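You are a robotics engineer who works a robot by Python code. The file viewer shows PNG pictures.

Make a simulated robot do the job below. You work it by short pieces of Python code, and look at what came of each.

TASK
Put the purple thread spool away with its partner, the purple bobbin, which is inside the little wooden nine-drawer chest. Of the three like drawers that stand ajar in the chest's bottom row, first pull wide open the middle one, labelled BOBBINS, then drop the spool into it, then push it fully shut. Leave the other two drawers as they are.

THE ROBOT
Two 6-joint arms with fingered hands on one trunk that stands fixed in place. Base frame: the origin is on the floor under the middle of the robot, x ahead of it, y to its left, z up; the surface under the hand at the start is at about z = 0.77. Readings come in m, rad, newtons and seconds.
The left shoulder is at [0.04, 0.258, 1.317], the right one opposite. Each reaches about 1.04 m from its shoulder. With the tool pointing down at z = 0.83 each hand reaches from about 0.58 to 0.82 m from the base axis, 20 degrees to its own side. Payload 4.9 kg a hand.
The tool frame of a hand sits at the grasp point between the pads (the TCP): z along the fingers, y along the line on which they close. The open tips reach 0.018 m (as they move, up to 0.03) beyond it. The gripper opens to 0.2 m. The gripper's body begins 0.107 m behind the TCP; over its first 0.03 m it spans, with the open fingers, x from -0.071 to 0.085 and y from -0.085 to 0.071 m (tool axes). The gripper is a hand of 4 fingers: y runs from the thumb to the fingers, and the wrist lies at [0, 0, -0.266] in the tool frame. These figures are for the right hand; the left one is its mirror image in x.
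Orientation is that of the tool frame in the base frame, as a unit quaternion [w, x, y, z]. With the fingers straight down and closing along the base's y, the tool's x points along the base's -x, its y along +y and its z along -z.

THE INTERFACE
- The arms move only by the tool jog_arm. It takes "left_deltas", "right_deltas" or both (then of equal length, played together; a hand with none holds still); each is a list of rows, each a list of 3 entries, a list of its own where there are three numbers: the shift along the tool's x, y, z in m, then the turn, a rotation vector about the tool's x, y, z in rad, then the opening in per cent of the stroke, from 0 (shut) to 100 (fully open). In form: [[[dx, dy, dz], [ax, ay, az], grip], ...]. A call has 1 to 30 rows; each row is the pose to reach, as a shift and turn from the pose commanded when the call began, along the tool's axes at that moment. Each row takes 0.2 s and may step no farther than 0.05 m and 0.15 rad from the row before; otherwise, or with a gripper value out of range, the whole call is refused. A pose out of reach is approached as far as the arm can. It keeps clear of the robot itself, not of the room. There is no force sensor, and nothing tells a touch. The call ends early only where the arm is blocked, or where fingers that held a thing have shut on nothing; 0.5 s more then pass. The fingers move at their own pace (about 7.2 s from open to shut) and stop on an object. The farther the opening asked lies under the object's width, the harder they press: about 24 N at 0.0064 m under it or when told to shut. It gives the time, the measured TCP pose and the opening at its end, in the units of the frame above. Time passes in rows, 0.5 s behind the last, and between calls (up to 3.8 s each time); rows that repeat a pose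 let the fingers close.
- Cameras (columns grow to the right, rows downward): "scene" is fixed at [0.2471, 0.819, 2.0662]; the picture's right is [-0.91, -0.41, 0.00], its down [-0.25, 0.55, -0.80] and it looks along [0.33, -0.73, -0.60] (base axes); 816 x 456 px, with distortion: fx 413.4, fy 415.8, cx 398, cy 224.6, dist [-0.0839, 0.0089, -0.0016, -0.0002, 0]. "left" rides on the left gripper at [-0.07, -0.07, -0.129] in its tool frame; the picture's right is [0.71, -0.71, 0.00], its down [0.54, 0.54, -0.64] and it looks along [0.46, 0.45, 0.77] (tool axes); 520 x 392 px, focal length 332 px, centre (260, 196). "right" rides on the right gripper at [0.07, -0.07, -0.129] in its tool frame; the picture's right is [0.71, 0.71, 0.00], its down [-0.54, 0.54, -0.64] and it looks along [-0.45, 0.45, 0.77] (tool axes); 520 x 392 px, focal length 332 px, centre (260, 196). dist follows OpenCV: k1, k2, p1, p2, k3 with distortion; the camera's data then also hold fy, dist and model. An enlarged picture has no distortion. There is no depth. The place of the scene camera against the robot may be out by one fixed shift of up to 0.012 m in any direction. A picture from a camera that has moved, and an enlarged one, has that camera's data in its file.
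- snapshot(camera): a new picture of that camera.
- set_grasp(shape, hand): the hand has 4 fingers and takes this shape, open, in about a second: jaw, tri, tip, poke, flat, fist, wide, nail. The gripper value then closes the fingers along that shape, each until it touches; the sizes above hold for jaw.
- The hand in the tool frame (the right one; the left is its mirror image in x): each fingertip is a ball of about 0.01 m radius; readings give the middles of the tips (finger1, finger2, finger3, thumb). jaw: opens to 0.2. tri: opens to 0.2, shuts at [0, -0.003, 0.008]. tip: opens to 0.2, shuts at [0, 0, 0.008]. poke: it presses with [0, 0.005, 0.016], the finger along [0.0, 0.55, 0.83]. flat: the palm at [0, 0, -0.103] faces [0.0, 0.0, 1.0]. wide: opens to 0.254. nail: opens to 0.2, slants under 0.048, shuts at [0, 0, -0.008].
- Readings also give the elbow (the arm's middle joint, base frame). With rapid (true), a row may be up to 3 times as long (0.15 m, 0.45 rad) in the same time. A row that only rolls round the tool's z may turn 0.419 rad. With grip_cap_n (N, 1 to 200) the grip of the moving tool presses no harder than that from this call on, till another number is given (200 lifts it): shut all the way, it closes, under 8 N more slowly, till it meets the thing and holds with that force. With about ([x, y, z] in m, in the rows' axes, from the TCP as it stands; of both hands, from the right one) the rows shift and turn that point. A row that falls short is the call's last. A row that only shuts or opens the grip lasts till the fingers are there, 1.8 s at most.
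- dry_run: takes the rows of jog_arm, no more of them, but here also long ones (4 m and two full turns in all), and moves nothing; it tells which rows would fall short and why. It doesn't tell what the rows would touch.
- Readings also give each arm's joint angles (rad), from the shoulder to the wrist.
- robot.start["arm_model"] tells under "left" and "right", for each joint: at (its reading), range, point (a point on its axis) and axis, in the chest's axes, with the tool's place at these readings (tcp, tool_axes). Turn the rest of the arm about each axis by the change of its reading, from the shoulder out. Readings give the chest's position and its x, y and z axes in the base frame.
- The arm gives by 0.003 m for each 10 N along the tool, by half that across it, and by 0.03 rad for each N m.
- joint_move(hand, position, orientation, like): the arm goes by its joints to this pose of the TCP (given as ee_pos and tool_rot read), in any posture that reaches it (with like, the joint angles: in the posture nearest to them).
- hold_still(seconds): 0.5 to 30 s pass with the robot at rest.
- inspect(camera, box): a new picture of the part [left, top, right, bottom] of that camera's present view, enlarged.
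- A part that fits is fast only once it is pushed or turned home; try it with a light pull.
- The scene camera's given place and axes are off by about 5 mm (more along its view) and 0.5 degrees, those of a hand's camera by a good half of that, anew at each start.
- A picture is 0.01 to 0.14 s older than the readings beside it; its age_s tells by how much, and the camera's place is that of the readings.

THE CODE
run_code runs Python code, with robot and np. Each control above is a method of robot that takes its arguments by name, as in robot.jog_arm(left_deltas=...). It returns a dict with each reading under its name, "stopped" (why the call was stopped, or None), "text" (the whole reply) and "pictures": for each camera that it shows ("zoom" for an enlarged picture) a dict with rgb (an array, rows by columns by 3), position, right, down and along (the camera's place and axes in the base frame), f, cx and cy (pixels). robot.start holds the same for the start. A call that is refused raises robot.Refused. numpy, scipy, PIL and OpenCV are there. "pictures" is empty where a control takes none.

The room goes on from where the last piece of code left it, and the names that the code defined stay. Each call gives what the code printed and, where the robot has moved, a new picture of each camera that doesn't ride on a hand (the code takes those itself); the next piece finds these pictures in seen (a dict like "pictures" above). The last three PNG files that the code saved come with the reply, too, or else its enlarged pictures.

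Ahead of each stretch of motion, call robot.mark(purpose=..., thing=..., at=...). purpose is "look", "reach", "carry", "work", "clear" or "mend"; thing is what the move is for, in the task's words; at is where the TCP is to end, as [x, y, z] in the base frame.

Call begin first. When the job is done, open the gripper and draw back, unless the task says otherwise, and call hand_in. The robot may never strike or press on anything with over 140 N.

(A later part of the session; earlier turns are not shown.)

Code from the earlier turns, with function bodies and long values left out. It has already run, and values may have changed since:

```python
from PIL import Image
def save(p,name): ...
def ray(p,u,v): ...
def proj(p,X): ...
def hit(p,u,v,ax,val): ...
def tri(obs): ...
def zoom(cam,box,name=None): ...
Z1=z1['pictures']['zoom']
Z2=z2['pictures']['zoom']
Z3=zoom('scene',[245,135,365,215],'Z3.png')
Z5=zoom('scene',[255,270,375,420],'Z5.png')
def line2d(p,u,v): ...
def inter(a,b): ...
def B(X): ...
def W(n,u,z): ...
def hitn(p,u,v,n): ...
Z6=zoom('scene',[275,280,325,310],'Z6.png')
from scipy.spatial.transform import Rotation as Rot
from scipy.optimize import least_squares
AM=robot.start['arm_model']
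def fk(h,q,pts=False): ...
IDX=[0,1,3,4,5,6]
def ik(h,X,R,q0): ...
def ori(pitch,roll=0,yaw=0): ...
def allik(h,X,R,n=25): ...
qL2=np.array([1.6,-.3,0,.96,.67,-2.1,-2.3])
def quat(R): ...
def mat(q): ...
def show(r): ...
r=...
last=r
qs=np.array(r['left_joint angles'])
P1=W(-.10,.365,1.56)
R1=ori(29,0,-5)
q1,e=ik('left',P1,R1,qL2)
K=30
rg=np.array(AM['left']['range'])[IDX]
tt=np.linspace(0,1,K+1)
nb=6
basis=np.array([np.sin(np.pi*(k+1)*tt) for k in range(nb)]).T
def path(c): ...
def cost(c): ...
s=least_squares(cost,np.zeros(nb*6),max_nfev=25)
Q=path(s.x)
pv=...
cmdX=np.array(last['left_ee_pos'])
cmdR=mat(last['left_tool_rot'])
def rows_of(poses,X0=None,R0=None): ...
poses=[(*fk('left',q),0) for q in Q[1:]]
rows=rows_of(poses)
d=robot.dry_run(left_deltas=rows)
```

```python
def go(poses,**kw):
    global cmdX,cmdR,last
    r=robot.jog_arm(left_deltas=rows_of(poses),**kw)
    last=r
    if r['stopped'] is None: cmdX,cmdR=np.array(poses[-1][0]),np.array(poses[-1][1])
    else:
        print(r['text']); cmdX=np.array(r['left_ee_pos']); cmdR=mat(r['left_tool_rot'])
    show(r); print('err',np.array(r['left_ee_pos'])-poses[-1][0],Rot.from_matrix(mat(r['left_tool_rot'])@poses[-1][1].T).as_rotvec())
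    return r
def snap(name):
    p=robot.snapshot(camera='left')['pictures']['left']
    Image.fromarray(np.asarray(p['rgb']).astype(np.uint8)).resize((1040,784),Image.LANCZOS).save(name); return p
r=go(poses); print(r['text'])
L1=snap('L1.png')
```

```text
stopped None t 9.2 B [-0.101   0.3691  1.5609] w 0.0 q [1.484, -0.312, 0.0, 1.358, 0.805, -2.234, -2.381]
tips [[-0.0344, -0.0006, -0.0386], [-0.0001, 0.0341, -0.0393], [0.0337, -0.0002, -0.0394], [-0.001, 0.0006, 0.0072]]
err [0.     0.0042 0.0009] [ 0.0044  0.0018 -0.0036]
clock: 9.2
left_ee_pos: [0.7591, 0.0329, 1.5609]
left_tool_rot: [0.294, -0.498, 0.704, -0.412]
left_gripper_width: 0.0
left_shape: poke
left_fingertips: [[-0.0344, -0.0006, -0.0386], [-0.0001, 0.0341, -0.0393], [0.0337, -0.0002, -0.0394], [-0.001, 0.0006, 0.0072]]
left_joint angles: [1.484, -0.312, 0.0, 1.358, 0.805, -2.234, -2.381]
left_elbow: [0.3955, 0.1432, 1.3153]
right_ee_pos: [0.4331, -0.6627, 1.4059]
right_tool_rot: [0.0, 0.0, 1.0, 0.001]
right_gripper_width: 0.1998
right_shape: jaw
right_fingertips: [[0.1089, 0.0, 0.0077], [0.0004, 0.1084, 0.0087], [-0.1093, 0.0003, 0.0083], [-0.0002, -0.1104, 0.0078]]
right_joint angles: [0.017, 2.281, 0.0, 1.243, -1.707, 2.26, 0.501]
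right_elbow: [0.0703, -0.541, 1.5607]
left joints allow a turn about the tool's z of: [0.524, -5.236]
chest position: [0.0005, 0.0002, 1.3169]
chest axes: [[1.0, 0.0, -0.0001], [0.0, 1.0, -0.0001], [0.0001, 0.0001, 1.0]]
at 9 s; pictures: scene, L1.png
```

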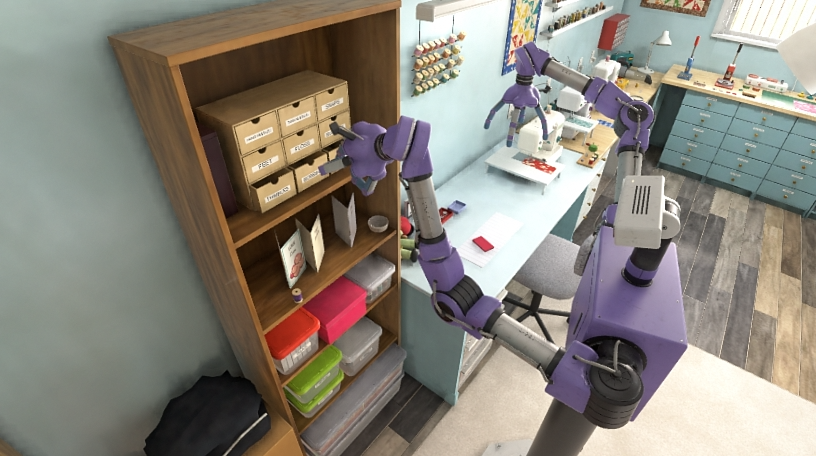

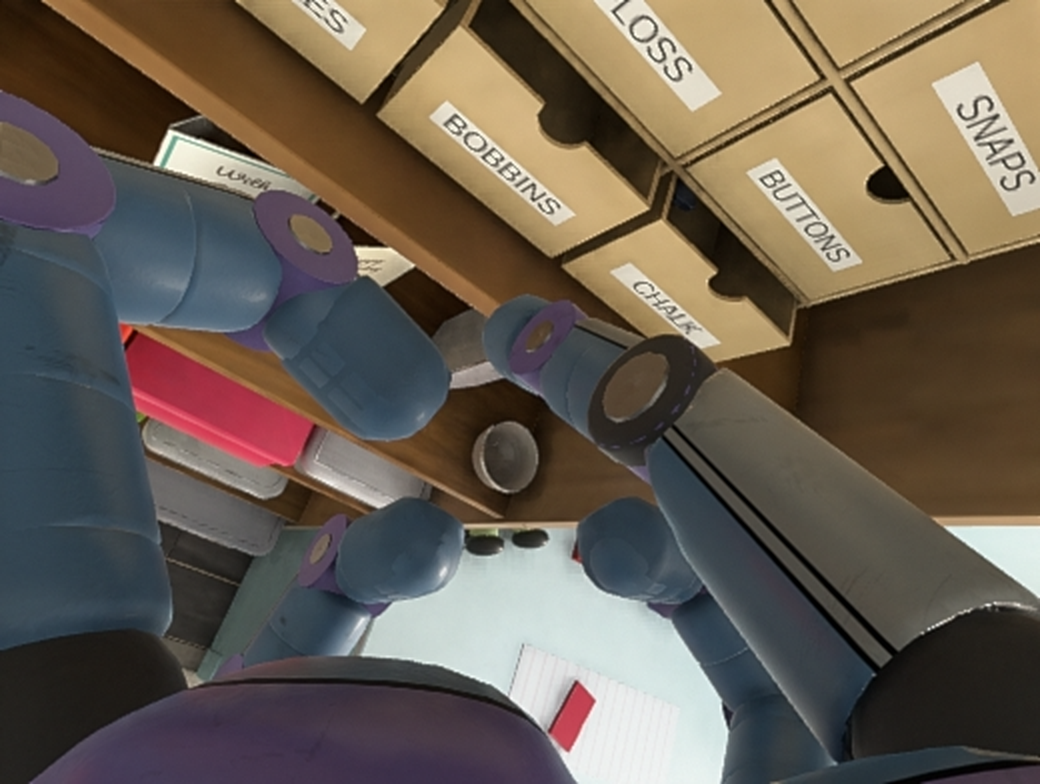

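```python
ZA=zoom('left',[170,0,350,140],'ZA.png')
ZB=zoom('scene',[300,115,400,200],'ZB.png')
for q in (L1,ZA,ZB): print({k:v for k,v in q.items() if k!='rgb'},q['rgb'].shape)
for nm,a,b in [('tl',(354,200),(462,27)),('tr',(535,109),(649,209)),('bl',(377,326),(378,115)),('br',(550,231),(552,258)),('nl',(427,163),(541,104)),('nr',(466,143),(582,144)),('chalk tr',(705,24),(789,345))]:
    X,e=tri([(Z3,*a),(L1,b[0]/2,b[1]/2)]); print(nm,B(X),e)
tipw=np.array(last['left_ee_pos'])+mat(last['left_tool_rot'])@np.array(last['left_fingertips'][3])
print('tip',B(tipw),proj(ZB,tipw),proj(L1,tipw)*2)
```

```text
{'position': array([0.7071, 0.1233, 1.6851]), 'right': array([ 0.0903, -0.7828,  0.6158]), 'down': array([-0.9572, -0.2389, -0.1632]), 'along': array([ 0.2749, -0.5746, -0.7708]), 'f': 331.6, 'cx': 260.0, 'cy': 196.0, 'age_s': 0.036} (392, 520, 3)
{'position': array([0.7071, 0.1233, 1.6851]), 'right': array([ 0.0903, -0.7828,  0.6158]), 'down': array([-0.9572, -0.2389, -0.1632]), 'along': array([ 0.2749, -0.5746, -0.7708]), 'f': 928.5, 'cx': 260.0, 'cy': 548.8, 'age_s': 0.036} (392, 520, 3)
{'position': array([0.2471, 0.819 , 2.0662]), 'right': array([-0.9114, -0.4115,  0.    ]), 'down': array([-0.2488,  0.5509, -0.7966]), 'along': array([ 0.3278, -0.726 , -0.6045]), 'f': 2187.6, 'cx': 664.2, 'cy': 581.8, 'age_s': 0.048} (453, 816, 3)
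tl [0.0545 0.4003 1.4944] [array([4.4, 4.5]), array([ 1.5, -3.9])]
tr [0.0249 0.3034 1.5158] [array([4. , 1.6]), array([ 0.3, -2.7])]
bl [0.0517 0.4016 1.4238] [array([3.9, 2.3]), array([ 0.3, -2.5])]
br [0.0376 0.2928 1.4358] [array([2.5, 0.4]), array([-0.2, -1.3])]
nl [0.0452 0.3599 1.5011] [array([4.4, 3.8]), array([ 1.3, -3.6])]
nr [0.04   0.3378 1.5049] [array([4.7, 3.5]), array([ 1.1, -3.5])]
chalk tr [0.027  0.1808 1.5128] [array([-3. ,  7.4]), array([4.4, 0.6])]
tip [-0.0949  0.3696  1.5569] [355.1935 254.9103] [511.4422 341.4989]
at 9 s; pictures: ZA.png, ZB.png
```

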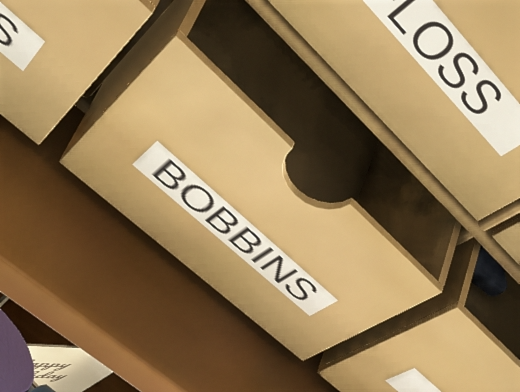

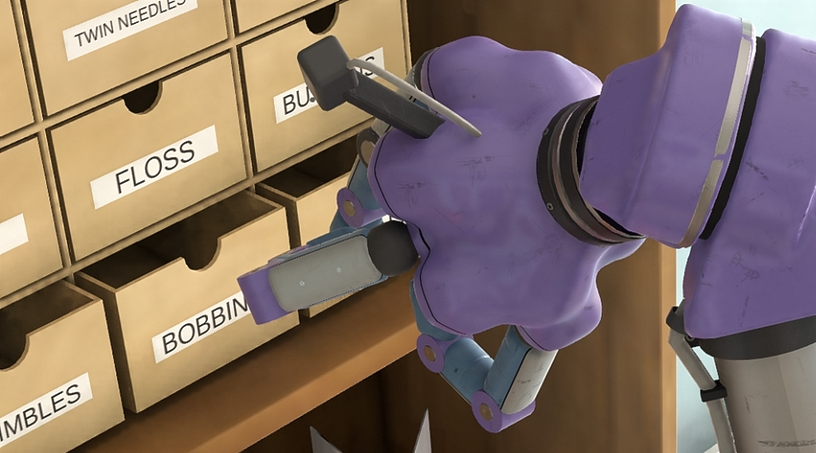

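```python
print('cam body in ZB',proj(ZB,L1['position']))
def adj(p,dx,dr):
    # correction given in the camera's own axes
    A=np.array([p['right'],p['down'],p['along']]).T
    A2=A@Rot.from_rotvec(dr).as_matrix()
    q=dict(p); q['position']=p['position']+A@dx; q['right'],q['down'],q['along']=A2.T; return q
names=dict(yaw=0,nd=.046,nf=.078,ul=.4085,ur=.2878,zt=1.5035,zb=1.4305,nlu=.361,nru=.335,cu=.159,clu=.279,tu=.417,nc=.046,nt=.046,
  l1=.394,l2=.30,lz1=1.465,lz2=1.45, f2=.31,fz1=1.545,fz2=1.53, b1=.26,b2=.18,bz1=1.545,bz2=1.53,s1=.26,s2=.18,sz1=1.63,sz2=1.61)
OBS=[]
def ob(cam,p,uv,*pt): OBS.append((cam,p,np.array(uv,float),pt))
for uv,pt in [((354,200),('nd','ul','zt')),((535,109),('nd','ur','zt')),((377,326),('nd','ul','zb')),((550,231),('nd','ur','zb')),((427,163),('nd','nlu','zt')),((466,143),('nd','nru','zt')),
  ((705,24),('nc','cu','zt')),((546,102),('nc','clu','zt')),((561,225),('nc','clu','zb')),((365,335),('nt','tu','zb')),((341,207),('nt','tu','zt')),
  ((393,248),('nd','l1','lz1')),((398,274),('nd','l1','lz2')),((518,182),('nd','l2','lz1')),((521,207),('nd','l2','lz2')),((459,22),('nf','f2','fz1')),((464,50),('nf','f2','fz2'))]: ob('s',Z3,uv,*pt)
for uv,pt in [((492,198),('nf','b1','bz1')),((494,213),('nf','b1','bz2')),((546,176),('nf','b2','bz1')),((547,189),('nf','b2','bz2')),((484,128),('nf','s1','sz1')),((486,144),('nf','s1','sz2')),((540,108),('nf','s2','sz1')),((541,122),('nf','s2','sz2'))]: ob('s',Z1,uv,*pt)
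for uv,pt in [((178,35),('nd','ul','zt')),((442,293),('nd','ur','zt')),((61,161),('nd','ul','zb')),((304,360),('nd','ur','zb')),((289,147),('nd','nlu','zt')),((348,204),('nd','nru','zt')),
  ((459,309),('nc','clu','zt')),((319,372),('nc','clu','zb')),((39,143),('nt','tu','zb')),((152,11),('nt','tu','zt')),
  ((157,141),('nd','l1','lz1')),((133,164),('nd','l1','lz2')),((337,300),('nd','l2','lz1')),((311,315),('nd','l2','lz2')),((501,154),('nf','f2','fz2'))]: ob('l',ZA,uv,*pt)
for uv,pt in [((789,345),('nc','cu','zt')),((721,93),('nf','f2','fz1')),((774,158),('nf','b1','bz1')),((747,173),('nf','b1','bz2')),((862,262),('nf','b2','bz1')),((835,271),('nf','b2','bz2')),((976,62),('nf','s1','sz1')),((933,84),('nf','s1','sz2')),((1013,215),('nf','s2','sz2'))]: ob('l',L1,(uv[0]/2-.25,uv[1]/2-.25),*pt)
def bundle():
    ks=list(names)
    def un(x):
        d=dict(zip(ks,x)); c=x[len(ks):]; return d,{'s':(c[:3],c[3:6]),'l':(c[6:9],c[9:12])}
    def f(x):
        d,C=un(x); res=[]
        for cam,p,uv,pt in OBS:
            n,u,z=[d[k] for k in pt]; c,s_=np.cos(d['yaw']),np.sin(d['yaw'])
            X=W(.046+(n-.046)*c-(u-.348)*s_,.348+(n-.046)*s_+(u-.348)*c,z)
            res+=list((proj(adj(p,*C[cam]),X)-uv-.5)/1.0)
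        res+=list(C['s'][0]/.007)+list(C['s'][1]/.007)+list(C['l'][0]/.002)+list(C['l'][1]/.004)
        return np.array(res)
    s=least_squares(f,np.r_[[names[k] for k in ks],np.zeros(12)],x_scale=.01)
    sd=np.sqrt(np.diag(np.linalg.inv(s.jac.T@s.jac)))
    d,C=un(s.x); print('rms',np.sqrt(np.mean(s.fun**2))); print({k:(round(float(d[k]),4),round(float(e),4)) for k,e in zip(ks,sd)}); print(C)
    return d,C
D,C=bundle()
```

```text
cam body in ZB [335.9927 102.6217]
rms 0.6125205261288678
{'yaw': (-0.02, 0.0049), 'nd': (0.0571, 0.0032), 'nf': (0.0849, 0.0038), 'ul': (0.3995, 0.0023), 'ur': (0.2787, 0.0028), 'zt': (1.4872, 0.0028), 'zb': (1.4126, 0.0033), 'nlu': (0.3534, 0.0024), 'nru': (0.3266, 0.0026), 'cu': (0.1493, 0.0037), 'clu': (0.2697, 0.0029), 'tu': (0.4086, 0.0023), 'nc': (0.0575, 0.0032), 'nt': (0.0569, 0.0032), 'l1': (0.382, 0.0024), 'l2': (0.2963, 0.0027), 'lz1': (1.4509, 0.0031), 'lz2': (1.4356, 0.0032), 'f2': (0.2983, 0.0029), 'fz1': (1.5362, 0.0029), 'fz2': (1.5207, 0.003), 'b1': (0.2545, 0.0032), 'b2': (0.1695, 0.0039), 'bz1': (1.5367, 0.0029), 'bz2': (1.5208, 0.003), 's1': (0.2544, 0.0032), 's2': (0.1698, 0.0039), 'sz1': (1.6193, 0.0025), 'sz2': (1.6037, 0.0025)}
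{'s': (array([-0.002 ,  0.0014,  0.    ]), array([-0.0065,  0.0014,  0.007 ])), 'l': (array([ 0.0001,  0.0001, -0.    ]), array([ 0.0006, -0.0005, -0.0024]))}
at 9 s; pictures: none, as the robot has not moved
```

```python
Xn=np.array(last['left_ee_pos']); Rn=mat(last['left_tool_rot'])
def toolhit(p,u,v,ax,val,X=None,R=None):
    X=Xn if X is None else X; R=Rn if R is None else R
    o,d=ray(p,u,v); o=R.T@(o-X); d=R.T@d; return o+d*(val-o[ax])/d[ax]
for x in (-.009,-.011): print(toolhit(L1,270,167.5,0,x),toolhit(L1,318.5,193.5,0,x))
for y in (-.009,-.011): print(toolhit(L1,155,117,1,y),toolhit(L1,10,76,1,y))
ZC=zoom('left',[220,120,400,270],'ZC.png')
for pitch in (26,28,30,32,34):
    print(pitch,[ (np.round(q[IDX],2),round(e,4)) for q,e in (ik('left',W(n,.339,z),ori(pitch,0,-4),qL2) for n,z in((.06,1.5),(.08,1.465)))])
```

```text
[-0.009  -0.0163 -0.0151] [-0.009  -0.0362 -0.0494]
[-0.011  -0.0181 -0.019 ] [-0.011  -0.0373 -0.0521]
[-0.0573 -0.009  -0.0273] [-0.0897 -0.009  -0.0525]
[-0.0577 -0.011  -0.0306] [-0.089 -0.011 -0.055]
26 [(array([ 1.6 , -0.33,  0.76,  0.42, -1.47, -2.7 ]), np.float64(0.0)), (array([ 1.57, -0.33,  0.71,  0.38, -1.37, -2.74]), np.float64(0.0))]
28 [(array([ 1.64, -0.32,  0.69,  0.44, -1.48, -2.69]), np.float64(0.0)), (array([ 1.61, -0.32,  0.64,  0.39, -1.38, -2.73]), np.float64(0.0))]
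30 [(array([ 1.69, -0.31,  0.61,  0.45, -1.48, -2.69]), np.float64(0.0)), (array([ 1.67, -0.32,  0.55,  0.41, -1.38, -2.73]), np.float64(0.0))]
32 [(array([ 1.76, -0.31,  0.51,  0.47, -1.47, -2.69]), np.float64(0.0)), (array([ 1.74, -0.31,  0.43,  0.42, -1.36, -2.73]), np.float64(0.0))]
34 [(array([ 1.85, -0.3 ,  0.35,  0.48, -1.43, -2.7 ]), np.float64(0.0)), (array([ 1.89, -0.3 ,  0.17,  0.43, -1.26, -2.77]), np.float64(0.0008))]
at 9 s; pictures: ZC.png
```

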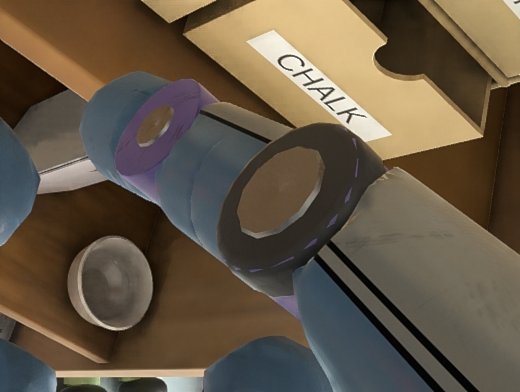

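```python
from scipy.spatial.transform import Slerp
TIP=np.array([-.001,.0006,.0072])
def lin(X0,R0,X1,R1,n,g0=0,g1=None,ease=True):
    g1=g0 if g1 is None else g1
    sl=Slerp([0,1],Rot.from_matrix([R0,R1])); out=[]
    for i in range(1,n+1):
        t=i/n; s=(1-np.cos(np.pi*t))/2 if ease else t
        s=min(1,max(0,s))
        out.append((X0+(X1-X0)*s,sl(s).as_matrix(),g0+(g1-g0)*t))
    return out
Rh=ori(32,0,-1.5)
Ph=W(.055,.339,1.532)-Rh@TIP
print(ik('left',Ph,Rh,qL2))
ps=lin(cmdX,cmdR,Ph,Rh,9)
d=robot.dry_run(left_deltas=rows_of(ps)); print(d['text'])
if 'every row is in reach' in d['text']:
    r=go(ps); r2=r; L2=snap('L2.png')
```

```text
(array([ 1.8833, -0.3111,  0.    ,  0.3701,  0.4501, -1.4545, -2.6405]), np.float64(1.322335512404895e-09))
every row is in reach
left fingertips at the last pose, as now bent (base frame): [[0.874, 0.008, 1.557], [0.848, -0.02, 1.529], [0.856, -0.057, 1.557], [0.904, -0.035, 1.532]]
stopped None t 12.1 B [0.0489 0.3388 1.5356] w 0.0 q [1.869, -0.311, 0.0, 0.394, 0.452, -1.463, -2.646]
tips [[-0.0344, -0.0006, -0.0386], [-0.0001, 0.0341, -0.0393], [0.0337, -0.0002, -0.0394], [-0.001, 0.0006, 0.0072]]
err [-0.0001  0.0007 -0.0007] [ 0.0035 -0.0049 -0.004 ]
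at 12 s; pictures: scene, L2.png
```

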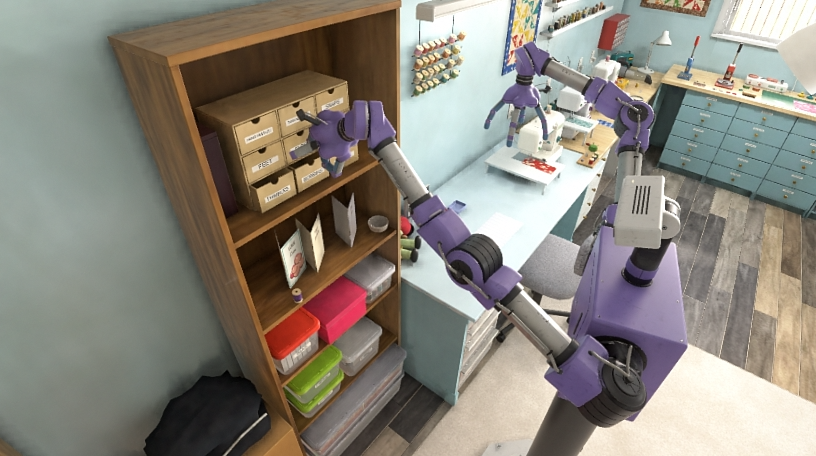

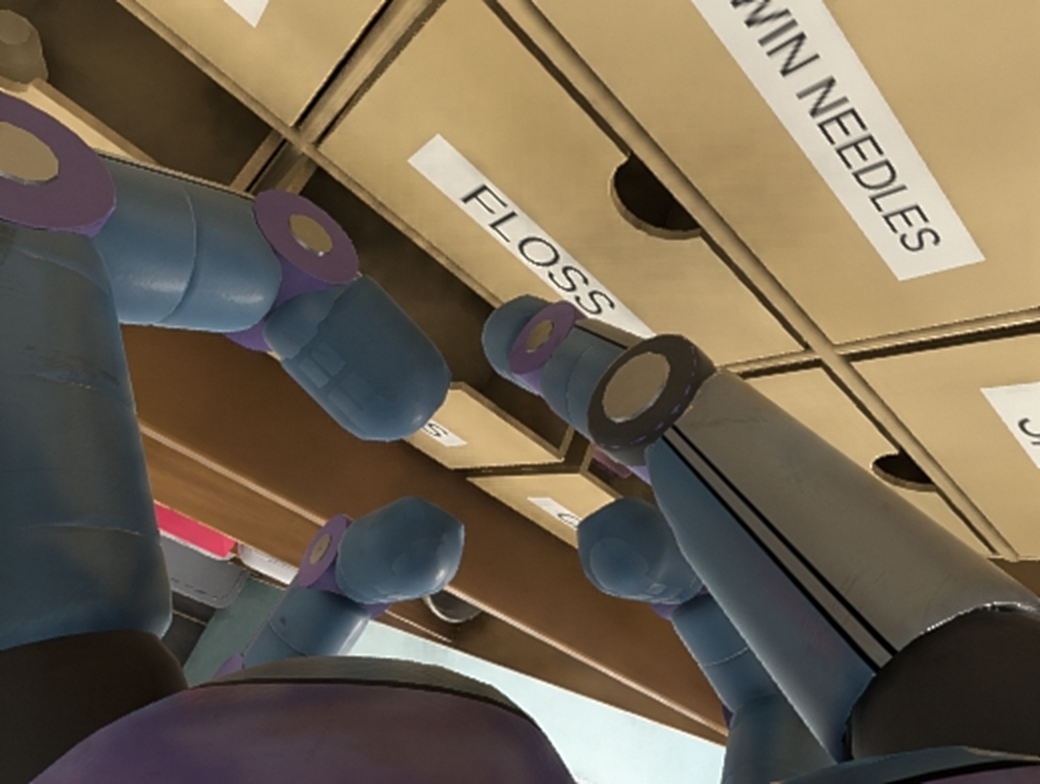

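```python
ZD=zoom('left',[190,150,330,260],'ZD.png')
names.update(f1=.382,ng=.088)
h2=lambda uv:(uv[0]/2-.25,uv[1]/2-.25)
for uv,pt in [((562,460),('nd','ur','zt')),((450,469),('nd','ur','zb')),((459,389),('nd','nru','zt')),((579,472),('nc','clu','zt')),((467,479),('nc','clu','zb')),((468,444),('nd','l2','lz1')),((445,446),('nd','l2','lz2')),
   ((439,134),('nf','f1','fz1')),((407,161),('nf','f1','fz2')),((980,389),('nf','s1','sz2'))]: ob('l',L2,h2(uv),*pt)
for uv,pt in [((329,82),('nf','f1','fz1')),((334,111),('nf','f1','fz2')),((311,180),('ng','ul','zt')),((495,91),('ng','ur','zt'))]: ob('s',Z3,uv,*pt)
ob('l',ZA,(460,227),'ng','ur','zt')
D,C=bundle()
def WD(n,u,z):
    c,s_=np.cos(D['yaw']),np.sin(D['yaw'])
    return W(.046+(n-.046)*c-(u-.348)*s_,.348+(n-.046)*s_+(u-.348)*c,z)
for nm,a,b in [('tr',(442,293),(562,460)),('br',(304,360),(450,469)),('nr',(348,204),(459,389))]:
    X,e=tri([(ZA,*a),(L2,*h2(b))]); print(nm,B(X),e)
ZE=zoom('scene',[275,120,355,190],'ZE.png')
```

```text
rms 0.6868834784923378
{'yaw': (-0.0153, 0.0039), 'nd': (0.0556, 0.0019), 'nf': (0.0851, 0.002), 'ul': (0.4023, 0.0021), 'ur': (0.2817, 0.0022), 'zt': (1.4863, 0.0021), 'zb': (1.4116, 0.0022), 'nlu': (0.3561, 0.0021), 'nru': (0.3293, 0.0022), 'cu': (0.1527, 0.0026), 'clu': (0.2727, 0.0023), 'tu': (0.4113, 0.0021), 'nc': (0.0561, 0.0019), 'nt': (0.0555, 0.0019), 'l1': (0.3847, 0.0021), 'l2': (0.2993, 0.0022), 'lz1': (1.45, 0.0022), 'lz2': (1.4346, 0.0022), 'f2': (0.3001, 0.0022), 'fz1': (1.5342, 0.0021), 'fz2': (1.5186, 0.0021), 'b1': (0.2562, 0.0024), 'b2': (0.1713, 0.0026), 'bz1': (1.5347, 0.0022), 'bz2': (1.5188, 0.0022), 's1': (0.2564, 0.0023), 's2': (0.1716, 0.0026), 'sz1': (1.6176, 0.0021), 'sz2': (1.6018, 0.0021), 'f1': (0.3848, 0.002), 'ng': (0.0879, 0.002)}
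{'s': (array([ 0.0018, -0.0001,  0.0008]), array([-0.0088, -0.0021,  0.0027])), 'l': (array([-0.0007,  0.0012, -0.0007]), array([ 0.004 , -0.0052, -0.0083]))}
tr [0.0572 0.2786 1.4854] [array([-3.3, -1.4]), array([1.6, 0.8])]
br [0.0551 0.2805 1.4135] [array([-2.7, -1.6]), array([1.2, 0.8])]
nr [0.0571 0.3269 1.4862] [array([-2.3, -1.5]), array([1.1, 0.8])]
at 12 s; pictures: ZD.png, ZE.png
```

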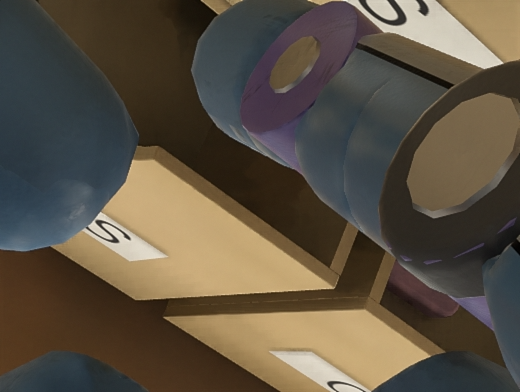

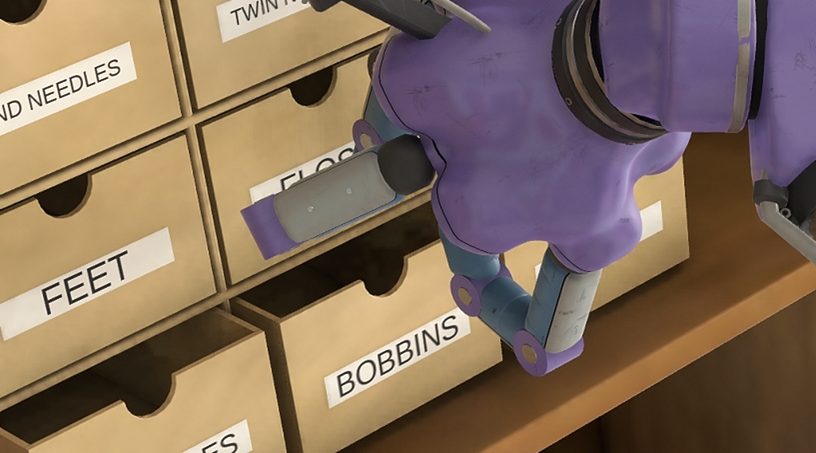

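```python
def tp(n,z,pitch,yaw,u=.341):
    R=ori(pitch,0,yaw); return (WD(n,u,z)-R@TIP,R,0)
ins=[tp(.059,1.521,32,-1.5),tp(.065,1.505,32,-1.3),tp(.070,1.492,32,-1),tp(.0735,1.483,32,-1),tp(.075,1.477,32,-1)]
pull=[tp(.072,1.475,32.3,-1),tp(.067,1.473,33,-1),tp(.061,1.472,34,-1),tp(.053,1.471,35,-1.3),tp(.044,1.471,36,-1.6),tp(.035,1.471,37,-2),tp(.026,1.471,38,-2.3),tp(.017,1.471,39,-2.6),tp(.011,1.471,40,-3)]
print([np.round(ik('left',p[0],p[1],qL2)[0][[1,3]],2) for p in ins+pull])
d=robot.dry_run(left_deltas=rows_of(ins+pull)); print(d['text'])
if 'every row is in reach' in d['text']:
    r=go(ins); L3=snap('L3.png')
    if r['stopped'] is None and np.linalg.norm(np.array(r['left_ee_pos'])-ins[-1][0])<.003 and np.linalg.norm(np.array(r['left_fingertips'][3])-TIP)<.003:
        robot.mark(purpose='work',thing='BOBBINS drawer',at=[float(v) for v in pull[-1][0]])
        r=go(pull); L4=snap('L4.png'); ZF=zoom('scene',[245,115,385,215],'ZF.png')
```

```text
[array([-0.31,  0.41]), array([-0.32,  0.45]), array([-0.32,  0.46]), array([-0.32,  0.47]), array([-0.33,  0.49]), array([-0.33,  0.53]), array([-0.33,  0.56]), array([-0.33,  0.59]), array([-0.33,  0.63]), array([-0.33,  0.68]), array([-0.33,  0.72]), array([-0.33,  0.75]), array([-0.33,  0.79]), array([-0.33,  0.79])]
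every row is in reach
left fingertips at the last pose, as now bent (base frame): [[0.837, 0.021, 1.502], [0.806, -0.005, 1.475], [0.817, -0.044, 1.502], [0.861, -0.022, 1.471]]
stopped None t 13.5 B [0.0704 0.3399 1.4812] w 0.0 q [1.749, -0.323, 0.0, 0.471, 0.396, -1.424, -2.655]
tips [[-0.0344, -0.0006, -0.0386], [-0.0001, 0.0341, -0.0393], [0.0337, -0.0002, -0.0394], [-0.001, 0.0006, 0.0072]]
err [ 0.0013 -0.     -0.0001] [-0.0011  0.0009 -0.006 ]
stopped None t 15.8 B [0.0069 0.3411 1.4762] w 0.0 q [1.627, -0.33, 0.0, 0.798, 0.586, -1.873, -2.515]
tips [[-0.0344, -0.0006, -0.0386], [-0.0001, 0.0341, -0.0393], [0.0337, -0.0002, -0.0394], [-0.001, 0.0006, 0.0072]]
err [ 0.0012 -0.      0.0001] [ 0.0003 -0.0067 -0.003 ]
at 16 s; pictures: scene, L3.png, L4.png, ZF.png
```

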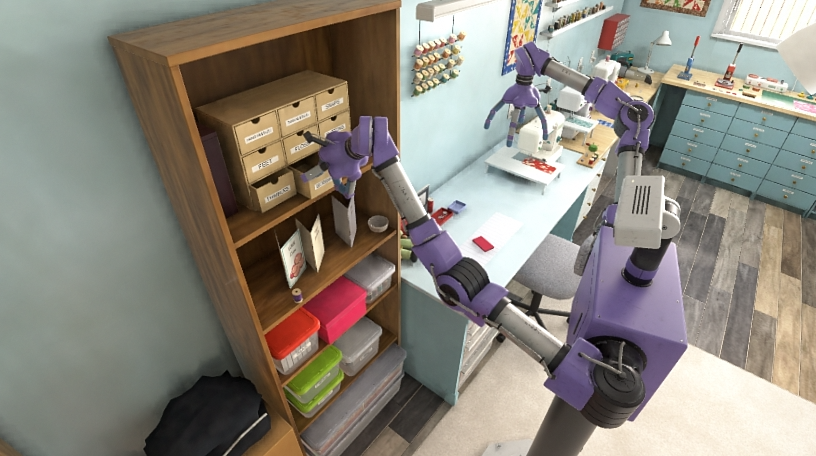

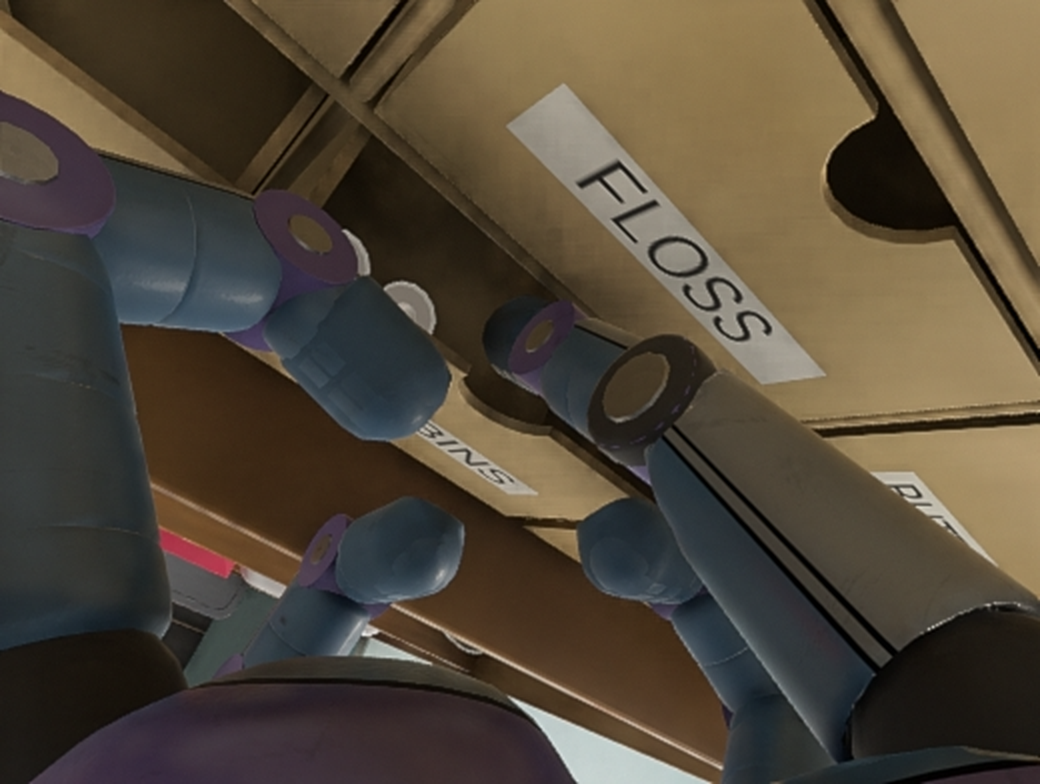

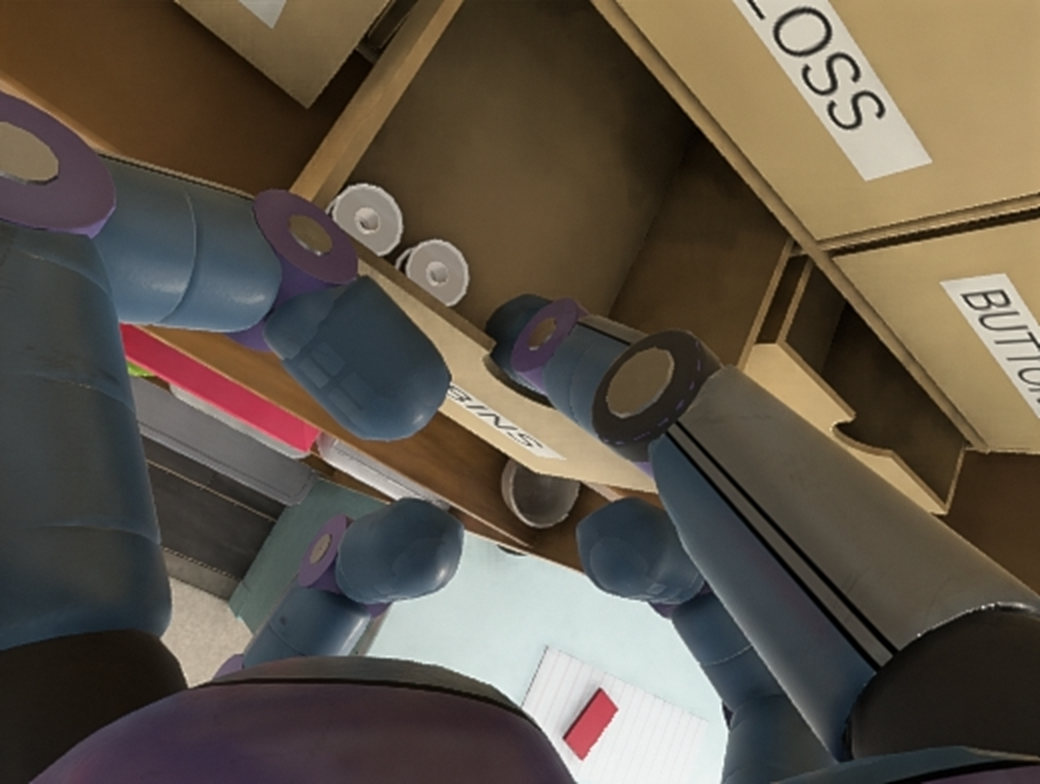

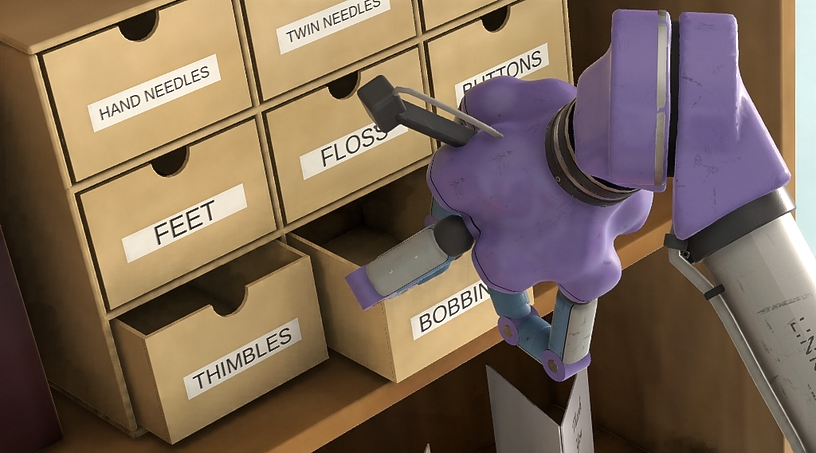

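```python
def BD(X):
    n,u,z=B(X); c,s_=np.cos(D['yaw']),np.sin(D['yaw']); n-=.046;u-=.348
    return np.array([.046+n*c+u*s_,.348-n*s_+u*c,z])
def hd(cam,p,u,v,ax,val):
    o,d=ray(adj(p,*C[cam]),u+.5,v+.5); a=BD(o); b=BD(o+d)-a; return a+b*(val-a[ax])/b[ax]
print('bottom left corner',hd('s',ZF,396,382,1,D['ul']),hd('s',ZF,396,382,2,D['zb']))
print('thimbles',hd('s',ZF,328,357,2,D['zb']), 'chalk',hd('l',L4,*h2((944,515)),2,D['zt']))
a=hd('s',Z1,247,179,0,.086); print('chest top',a,hd('s',Z1,145,131,2,a[2]),hd('s',Z1,446,35,2,a[2]))
print('chest foot',hd('s',Z3,122,432,0,.086),hd('s',ZF,135,436,0,.086))
print('bobbins',hd('l',L4,*h2((367,219)),2,1.426),hd('l',L4,*h2((436,272)),2,1.426))
print('floor far',hd('l',L4,*h2((695,135)),2,1.415),hd('l',L4,*h2((590,2)),2,1.415))
ZG=zoom('left',[150,70,260,170],'ZG.png')
ZH=zoom('scene',[285,145,335,200],'ZH.png')
```

```text
bottom left corner [0.0012 0.4023 1.4113] [0.0007 0.4027 1.4116]
thimbles [0.0563 0.4111 1.4116] chalk [0.0539 0.1545 1.4863]
chest top [0.086  0.5374 1.6579] [0.2655 0.5365 1.6579] [0.2653 0.1479 1.6579]
chest foot [0.086  0.5371 1.4065] [0.086  0.5372 1.4065]
bobbins [0.0313 0.3822 1.426 ] [0.0313 0.3563 1.426 ]
floor far [0.1592 0.2849 1.415 ] [0.1633 0.3539 1.415 ]
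at 16 s; pictures: ZG.png, ZH.png
```

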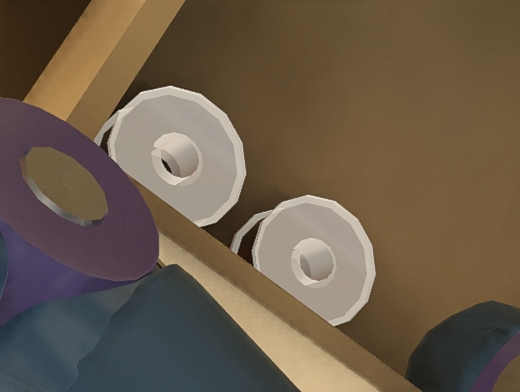

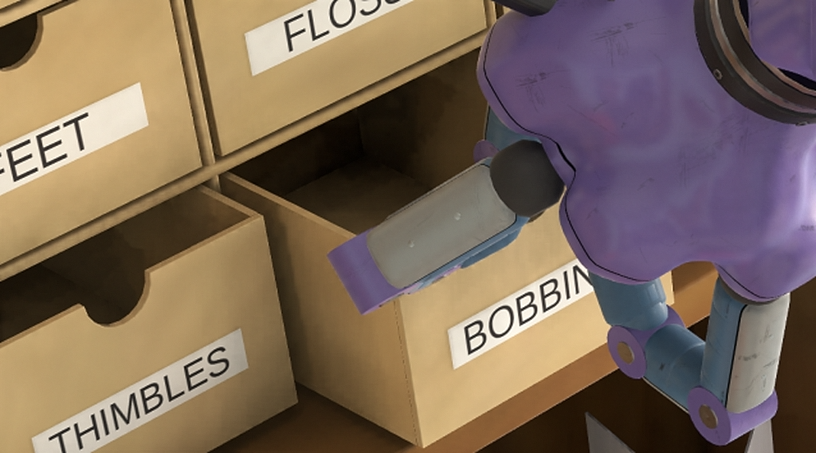

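```python
print('inner back corner',hd('s',ZH,365,160,1,.285))
pull2=[tp(.005,1.471,40.3,-3.2),tp(-.003,1.471,40.6,-3.5),tp(-.011,1.471,41,-3.8),tp(-.018,1.471,41.3,-4),tp(-.024,1.471,41.6,-4.2),tp(-.029,1.471,42,-4.4)]
d=robot.dry_run(left_deltas=rows_of(pull2)); print(d['text'])
if 'every row is in reach' in d['text'] and hd('s',ZH,365,160,1,.285)[0]>.16:
    robot.mark(purpose='work',thing='BOBBINS drawer',at=[float(v) for v in pull2[-1][0]])
    r=go(pull2); L5=snap('L5.png'); ZF2=zoom('scene',[245,115,385,215],'ZF2.png')
```

```text
inner back corner [0.1674 0.285  1.4127]
every row is in reach
left fingertips at the last pose, as now bent (base frame): [[0.8, 0.032, 1.503], [0.768, 0.007, 1.477], [0.779, -0.033, 1.503], [0.823, -0.012, 1.471]]
stopped None t 17.5 B [-0.0345  0.3405  1.4774] w 0.0 q [1.55, -0.339, 0.0, 0.997, 0.705, -2.108, -2.416]
tips [[-0.0344, -0.0006, -0.0386], [-0.0001, 0.0341, -0.0393], [0.0337, -0.0002, -0.0394], [-0.001, 0.0006, 0.0072]]
err [-0.0006 -0.0009  0.0011] [-0.0013 -0.0047 -0.0003]
at 18 s; pictures: scene, L5.png, ZF2.png
```

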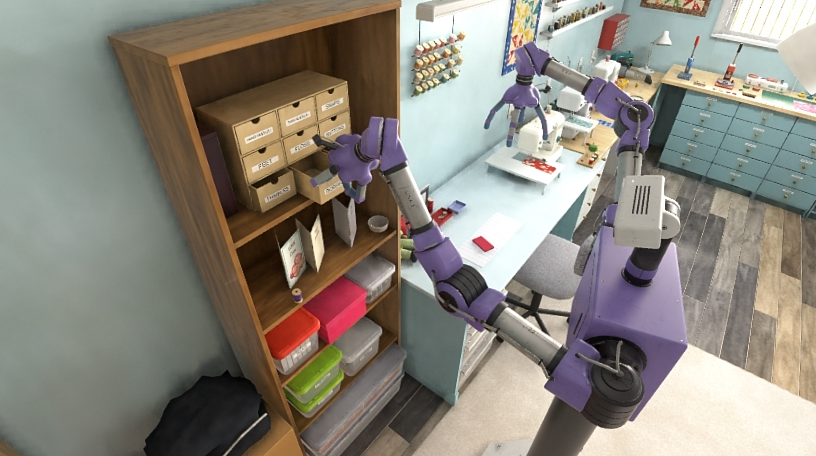

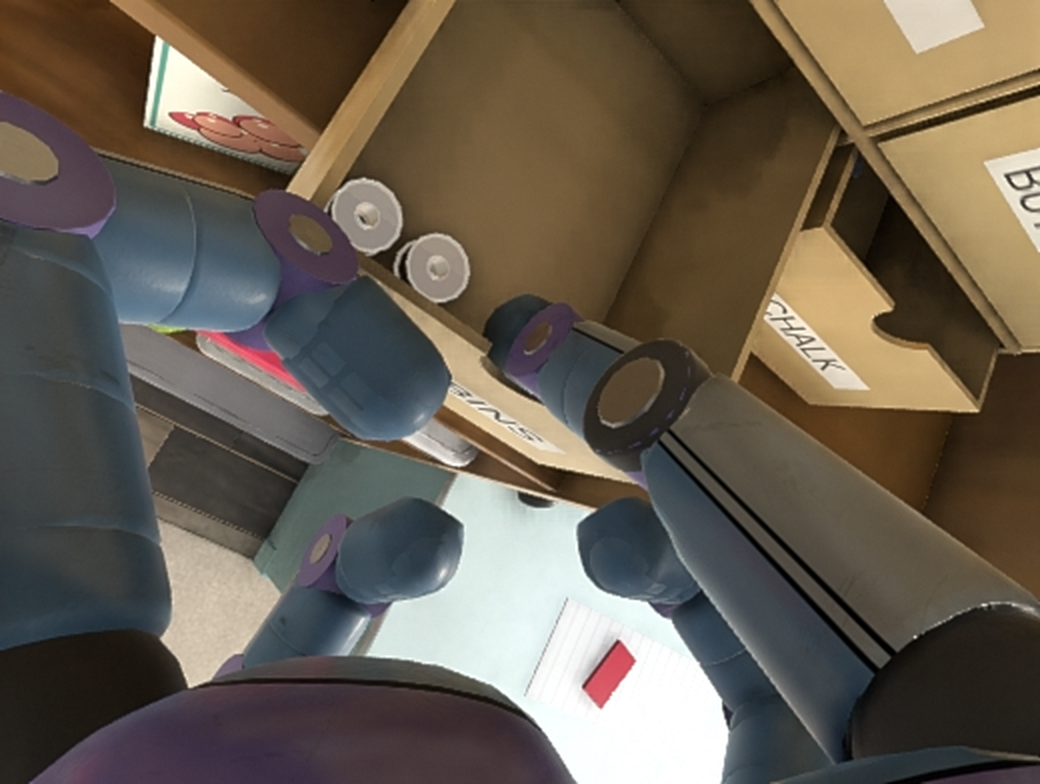

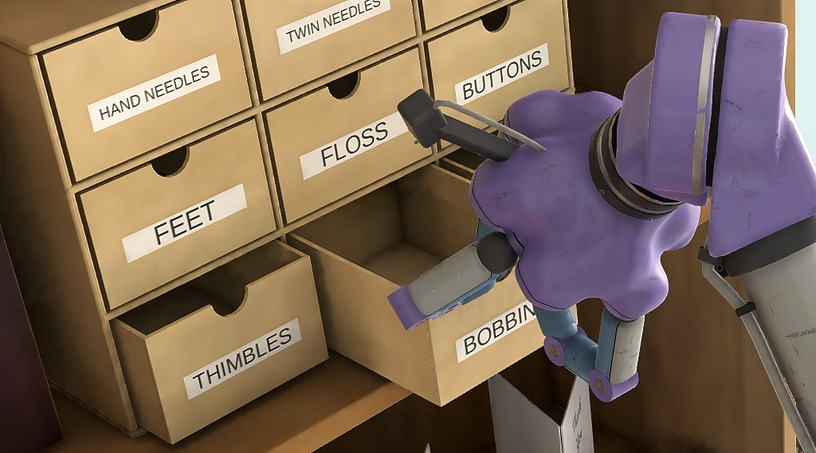

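```python
print('front corner',hd('s',ZF2,441,406,1,D['ul']))
e1=hd('s',Z1,677,246,2,1.4065); e2=hd('s',Z2,163,175,2,1.4065); print('edge',e1,e2)
ne=e2[0]
a=hd('s',Z6,255,452,0,ne); b=hd('s',Z6,815,28,0,ne); print(a,b, hd('s',Z5,256,181,0,ne))
zs=(a[2]+b[2])/2
sb=hd('s',Z6,386,292,2,zs); print('spool',sb,hd('s',Z6,360,178,0,sb[0]),'card',hd('s',Z6,271,142,2,zs))
from scipy.interpolate import CubicSpline, PchipInterpolator
def spline(keys,n,ease=True):
    K=np.array(keys,float)  # n,u,z,pitch,roll,yaw,grip
    s=np.r_[0,np.cumsum(np.linalg.norm(np.diff(K[:,:3],axis=0),axis=1))]; s/=s[-1]
    f=PchipInterpolator(s,K); t=np.arange(1,n+1)/n
    if ease: t=.35*t+.65*(1-np.cos(np.pi*t))/2
    return [(WD(*k[:3]),ori(*k[3:6]),float(np.clip(k[6],0,100))) for k in f(t)]
def chk(ps):
    q=np.array(last['left_joint angles'])
    for X,R,g in ps:
        q,e=ik('left',X,R,q); P=fk('left',q,True)[2]; print(np.round(BD(X),3),np.round(q[IDX],2),round(e,4),'wr',np.round(BD(P[5]),2),'el',np.round(P[3],2),round(g))
    print(robot.dry_run(left_deltas=rows_of(ps))['text'])
c0=BD(cmdX); print(c0)
keys=[[*c0,42,0,-4.4,0],[c0[0]+.001,.341,1.497,42,0,-4.4,0],[-.045,.343,1.522,41,0,-4.4,0],[-.09,.365,1.52,39,-5,-4.4,0],[-.125,.42,1.44,41,-20,-4,0],[-.115,.48,1.30,50,-40,-3,0]]
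ps=spline(keys,16); chk(ps)
def camat(X,R):
    A=Rn.T@np.array([L1['right'],L1['down'],L1['along']]).T; o=Rn.T@(L1['position']-Xn)
    r_,d_,a_=(R@A).T
    return dict(position=X+R@o,right=r_,down=d_,along=a_,f=331.6,cx=260,cy=196)
SP=WD(sb[0],sb[1],zs+.02)
print(proj(camat(*ps[-1][:2]),SP)*2)
Rg=ori(60,-45,-3)
for dd in (.12,.08,.05): print(dd,proj(camat(SP-Rg[:,2]*dd,Rg),SP)*2, ik('left',SP-Rg[:,2]*dd,Rg,qL2))
```

```text
front corner [-0.0404  0.4023  1.4111]
edge [0.0078 0.0217 1.4065] [0.0073 0.6531 1.4065]
[0.0073 0.5519 1.065 ] [0.0073 0.3779 1.0647] [0.0073 0.6527 1.0664]
spool [0.022  0.5013 1.0649] [0.022  0.5015 1.1037] card [0.0812 0.4876 1.0649]
[-0.034   0.3403  1.4763]
[-0.033  0.341  1.486] [ 1.59 -0.33  0.95  0.71 -2.1  -2.41] 0.0 wr [-0.23  0.35  1.66] el [0.39 0.14 1.36] 0
[-0.033  0.341  1.501] [ 1.63 -0.32  0.91  0.73 -2.09 -2.41] 0.0 wr [-0.23  0.35  1.68] el [0.39 0.14 1.37] 0
[-0.042  0.342  1.52 ] [ 1.66 -0.32  0.91  0.75 -2.12 -2.39] 0.0 wr [-0.24  0.35  1.7 ] el [0.39 0.14 1.38] 0
[-0.058  0.348  1.522] [ 1.61 -0.32  1.03  0.79 -2.2  -2.34] 0.0 wr [-0.26  0.36  1.69] el [0.39 0.14 1.36] 0
[-0.084  0.361  1.521] [ 1.54 -0.31  1.19  0.86 -2.33 -2.23] 0.0 wr [-0.29  0.37  1.69] el [0.4  0.14 1.34] 0
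[-0.1    0.375  1.514] [ 1.5  -0.3   1.27  0.93 -2.41 -2.12] 0.0 wr [-0.31  0.39  1.68] el [0.4  0.15 1.32] 0
[-0.113  0.391  1.493] [ 1.43 -0.28  1.37  0.99 -2.49 -2.01] 0.0 wr [-0.32  0.4   1.66] el [0.4  0.15 1.3 ] 0
[-0.122  0.408  1.463] [ 1.35 -0.26  1.46  1.03 -2.55 -1.91] 0.0 wr [-0.32  0.42  1.64] el [0.4  0.16 1.27] 0
[-0.125  0.423  1.435] [ 1.29 -0.24  1.51  1.05 -2.56 -1.84] 0.0 wr [-0.32  0.43  1.61] el [0.4  0.17 1.25] 0
[-0.125  0.436  1.41 ] [ 1.24 -0.22  1.54  1.06 -2.56 -1.79] 0.0 wr [-0.32  0.45  1.59] el [0.4  0.18 1.23] 0
[-0.124  0.447  1.386] [ 1.2  -0.2   1.55  1.07 -2.55 -1.74] 0.0 wr [-0.32  0.46  1.57] el [0.39 0.18 1.21] 0
[-0.123  0.457  1.363] [ 1.16 -0.18  1.55  1.07 -2.55 -1.7 ] 0.0 wr [-0.31  0.47  1.55] el [0.39 0.19 1.2 ] 0
[-0.121  0.466  1.342] [ 1.14 -0.17  1.55  1.07 -2.53 -1.66] 0.0 wr [-0.3   0.47  1.54] el [0.39 0.2  1.19] 0
[-0.119  0.472  1.324] [ 1.12 -0.16  1.54  1.06 -2.52 -1.64] 0.0 wr [-0.3   0.48  1.52] el [0.39 0.2  1.18] 0
[-0.117  0.477  1.31 ] [ 1.1  -0.15  1.53  1.05 -2.51 -1.62] 0.0 wr [-0.29  0.48  1.51] el [0.38 0.2  1.18] 0
[-0.115  0.48   1.3  ] [ 1.09 -0.15  1.52  1.04 -2.5  -1.61] 0.0 wr [-0.29  0.49  1.5 ] el [0.38 0.2  1.18] 0
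every row is in reach
left fingertips at the last pose, as now bent (base frame): [[0.743, 0.183, 1.316], [0.726, 0.138, 1.313], [0.759, 0.124, 1.344], [0.78, 0.145, 1.294]]
[447.1263  26.8714]
0.12 [517.0656 170.5866] (array([ 1.17  , -0.1183,  0.    ,  1.0541,  0.7836, -2.1198, -1.8074]), np.float64(1.7585408227637467e-11))
0.08 [516.7638 216.2764] (array([ 1.1686, -0.1218,  0.    ,  0.9563,  0.6985, -1.9716, -1.8927]), np.float64(7.040073377062329e-11))
0.05 [516.4767 259.7333] (array([ 1.1782, -0.1236,  0.    ,  0.8653,  0.6399, -1.8562, -1.9527]), np.float64(8.71401157693553e-11))
at 18 s; pictures: scene
```

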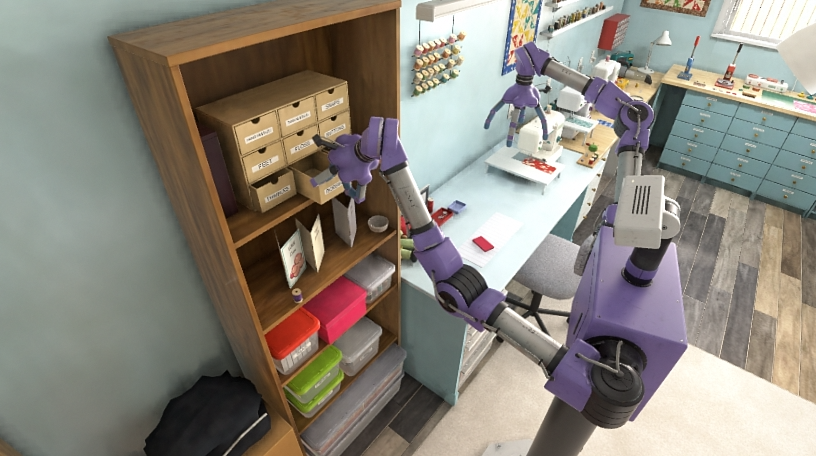

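```python
keys=[[*c0,42,0,-4.4,0],[c0[0]+.001,.341,1.497,42,0,-4.4,0],[-.045,.343,1.522,41,0,-4.4,0],[-.09,.365,1.52,39,-5,-4.4,0],[-.122,.42,1.44,41,-20,-4,0],[-.11,.485,1.27,52,-42,-3,0]]
ps=spline(keys,16)
d=robot.dry_run(left_deltas=rows_of(ps)); print(d['text'])
if 'every row is in reach' in d['text']:
    robot.mark(purpose='reach',thing='purple thread spool',at=[float(v) for v in SP])
    r=go(ps)
    if r['stopped'] is None:
        r=robot.set_grasp(shape='jaw',hand='left'); last=r; show(r)
        L6=snap('L6.png'); c=proj(L6,SP); print(c)
        ZI=zoom('left',[int(c[0]-45),max(0,int(c[1]-35)),int(c[0]+45),int(c[1]+35)],'ZI.png')
        ZJ=zoom('scene',[245,125,385,225],'ZJ.png')
```

```text
every row is in reach
left fingertips at the last pose, as now bent (base frame): [[0.749, 0.186, 1.287], [0.732, 0.141, 1.286], [0.768, 0.127, 1.315], [0.786, 0.148, 1.264]]
stopped None t 21.2 B [-0.1092  0.4868  1.2708] w 0.0 q [1.058, -0.14, 0.0, 1.503, 1.018, -2.463, -1.613]
tips [[-0.0344, -0.0006, -0.0386], [-0.0001, 0.0341, -0.0393], [0.0337, -0.0002, -0.0394], [-0.001, 0.0006, 0.0072]]
err [-0.0015 -0.0003  0.0008] [-0.002  -0.0017 -0.0018]
stopped None t 22.1 B [-0.109   0.4867  1.271 ] w 0.1872 q [1.059, -0.14, 0.0, 1.503, 1.018, -2.463, -1.613]
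tips [[-0.1037, 0.0008, 0.0089], [-0.0001, 0.1046, 0.0092], [0.1025, 0.0003, 0.0095], [0.0001, -0.1083, 0.0089]]
[247.0681  20.0804]
at 22 s; pictures: scene, L6.png, ZI.png, ZJ.png
```

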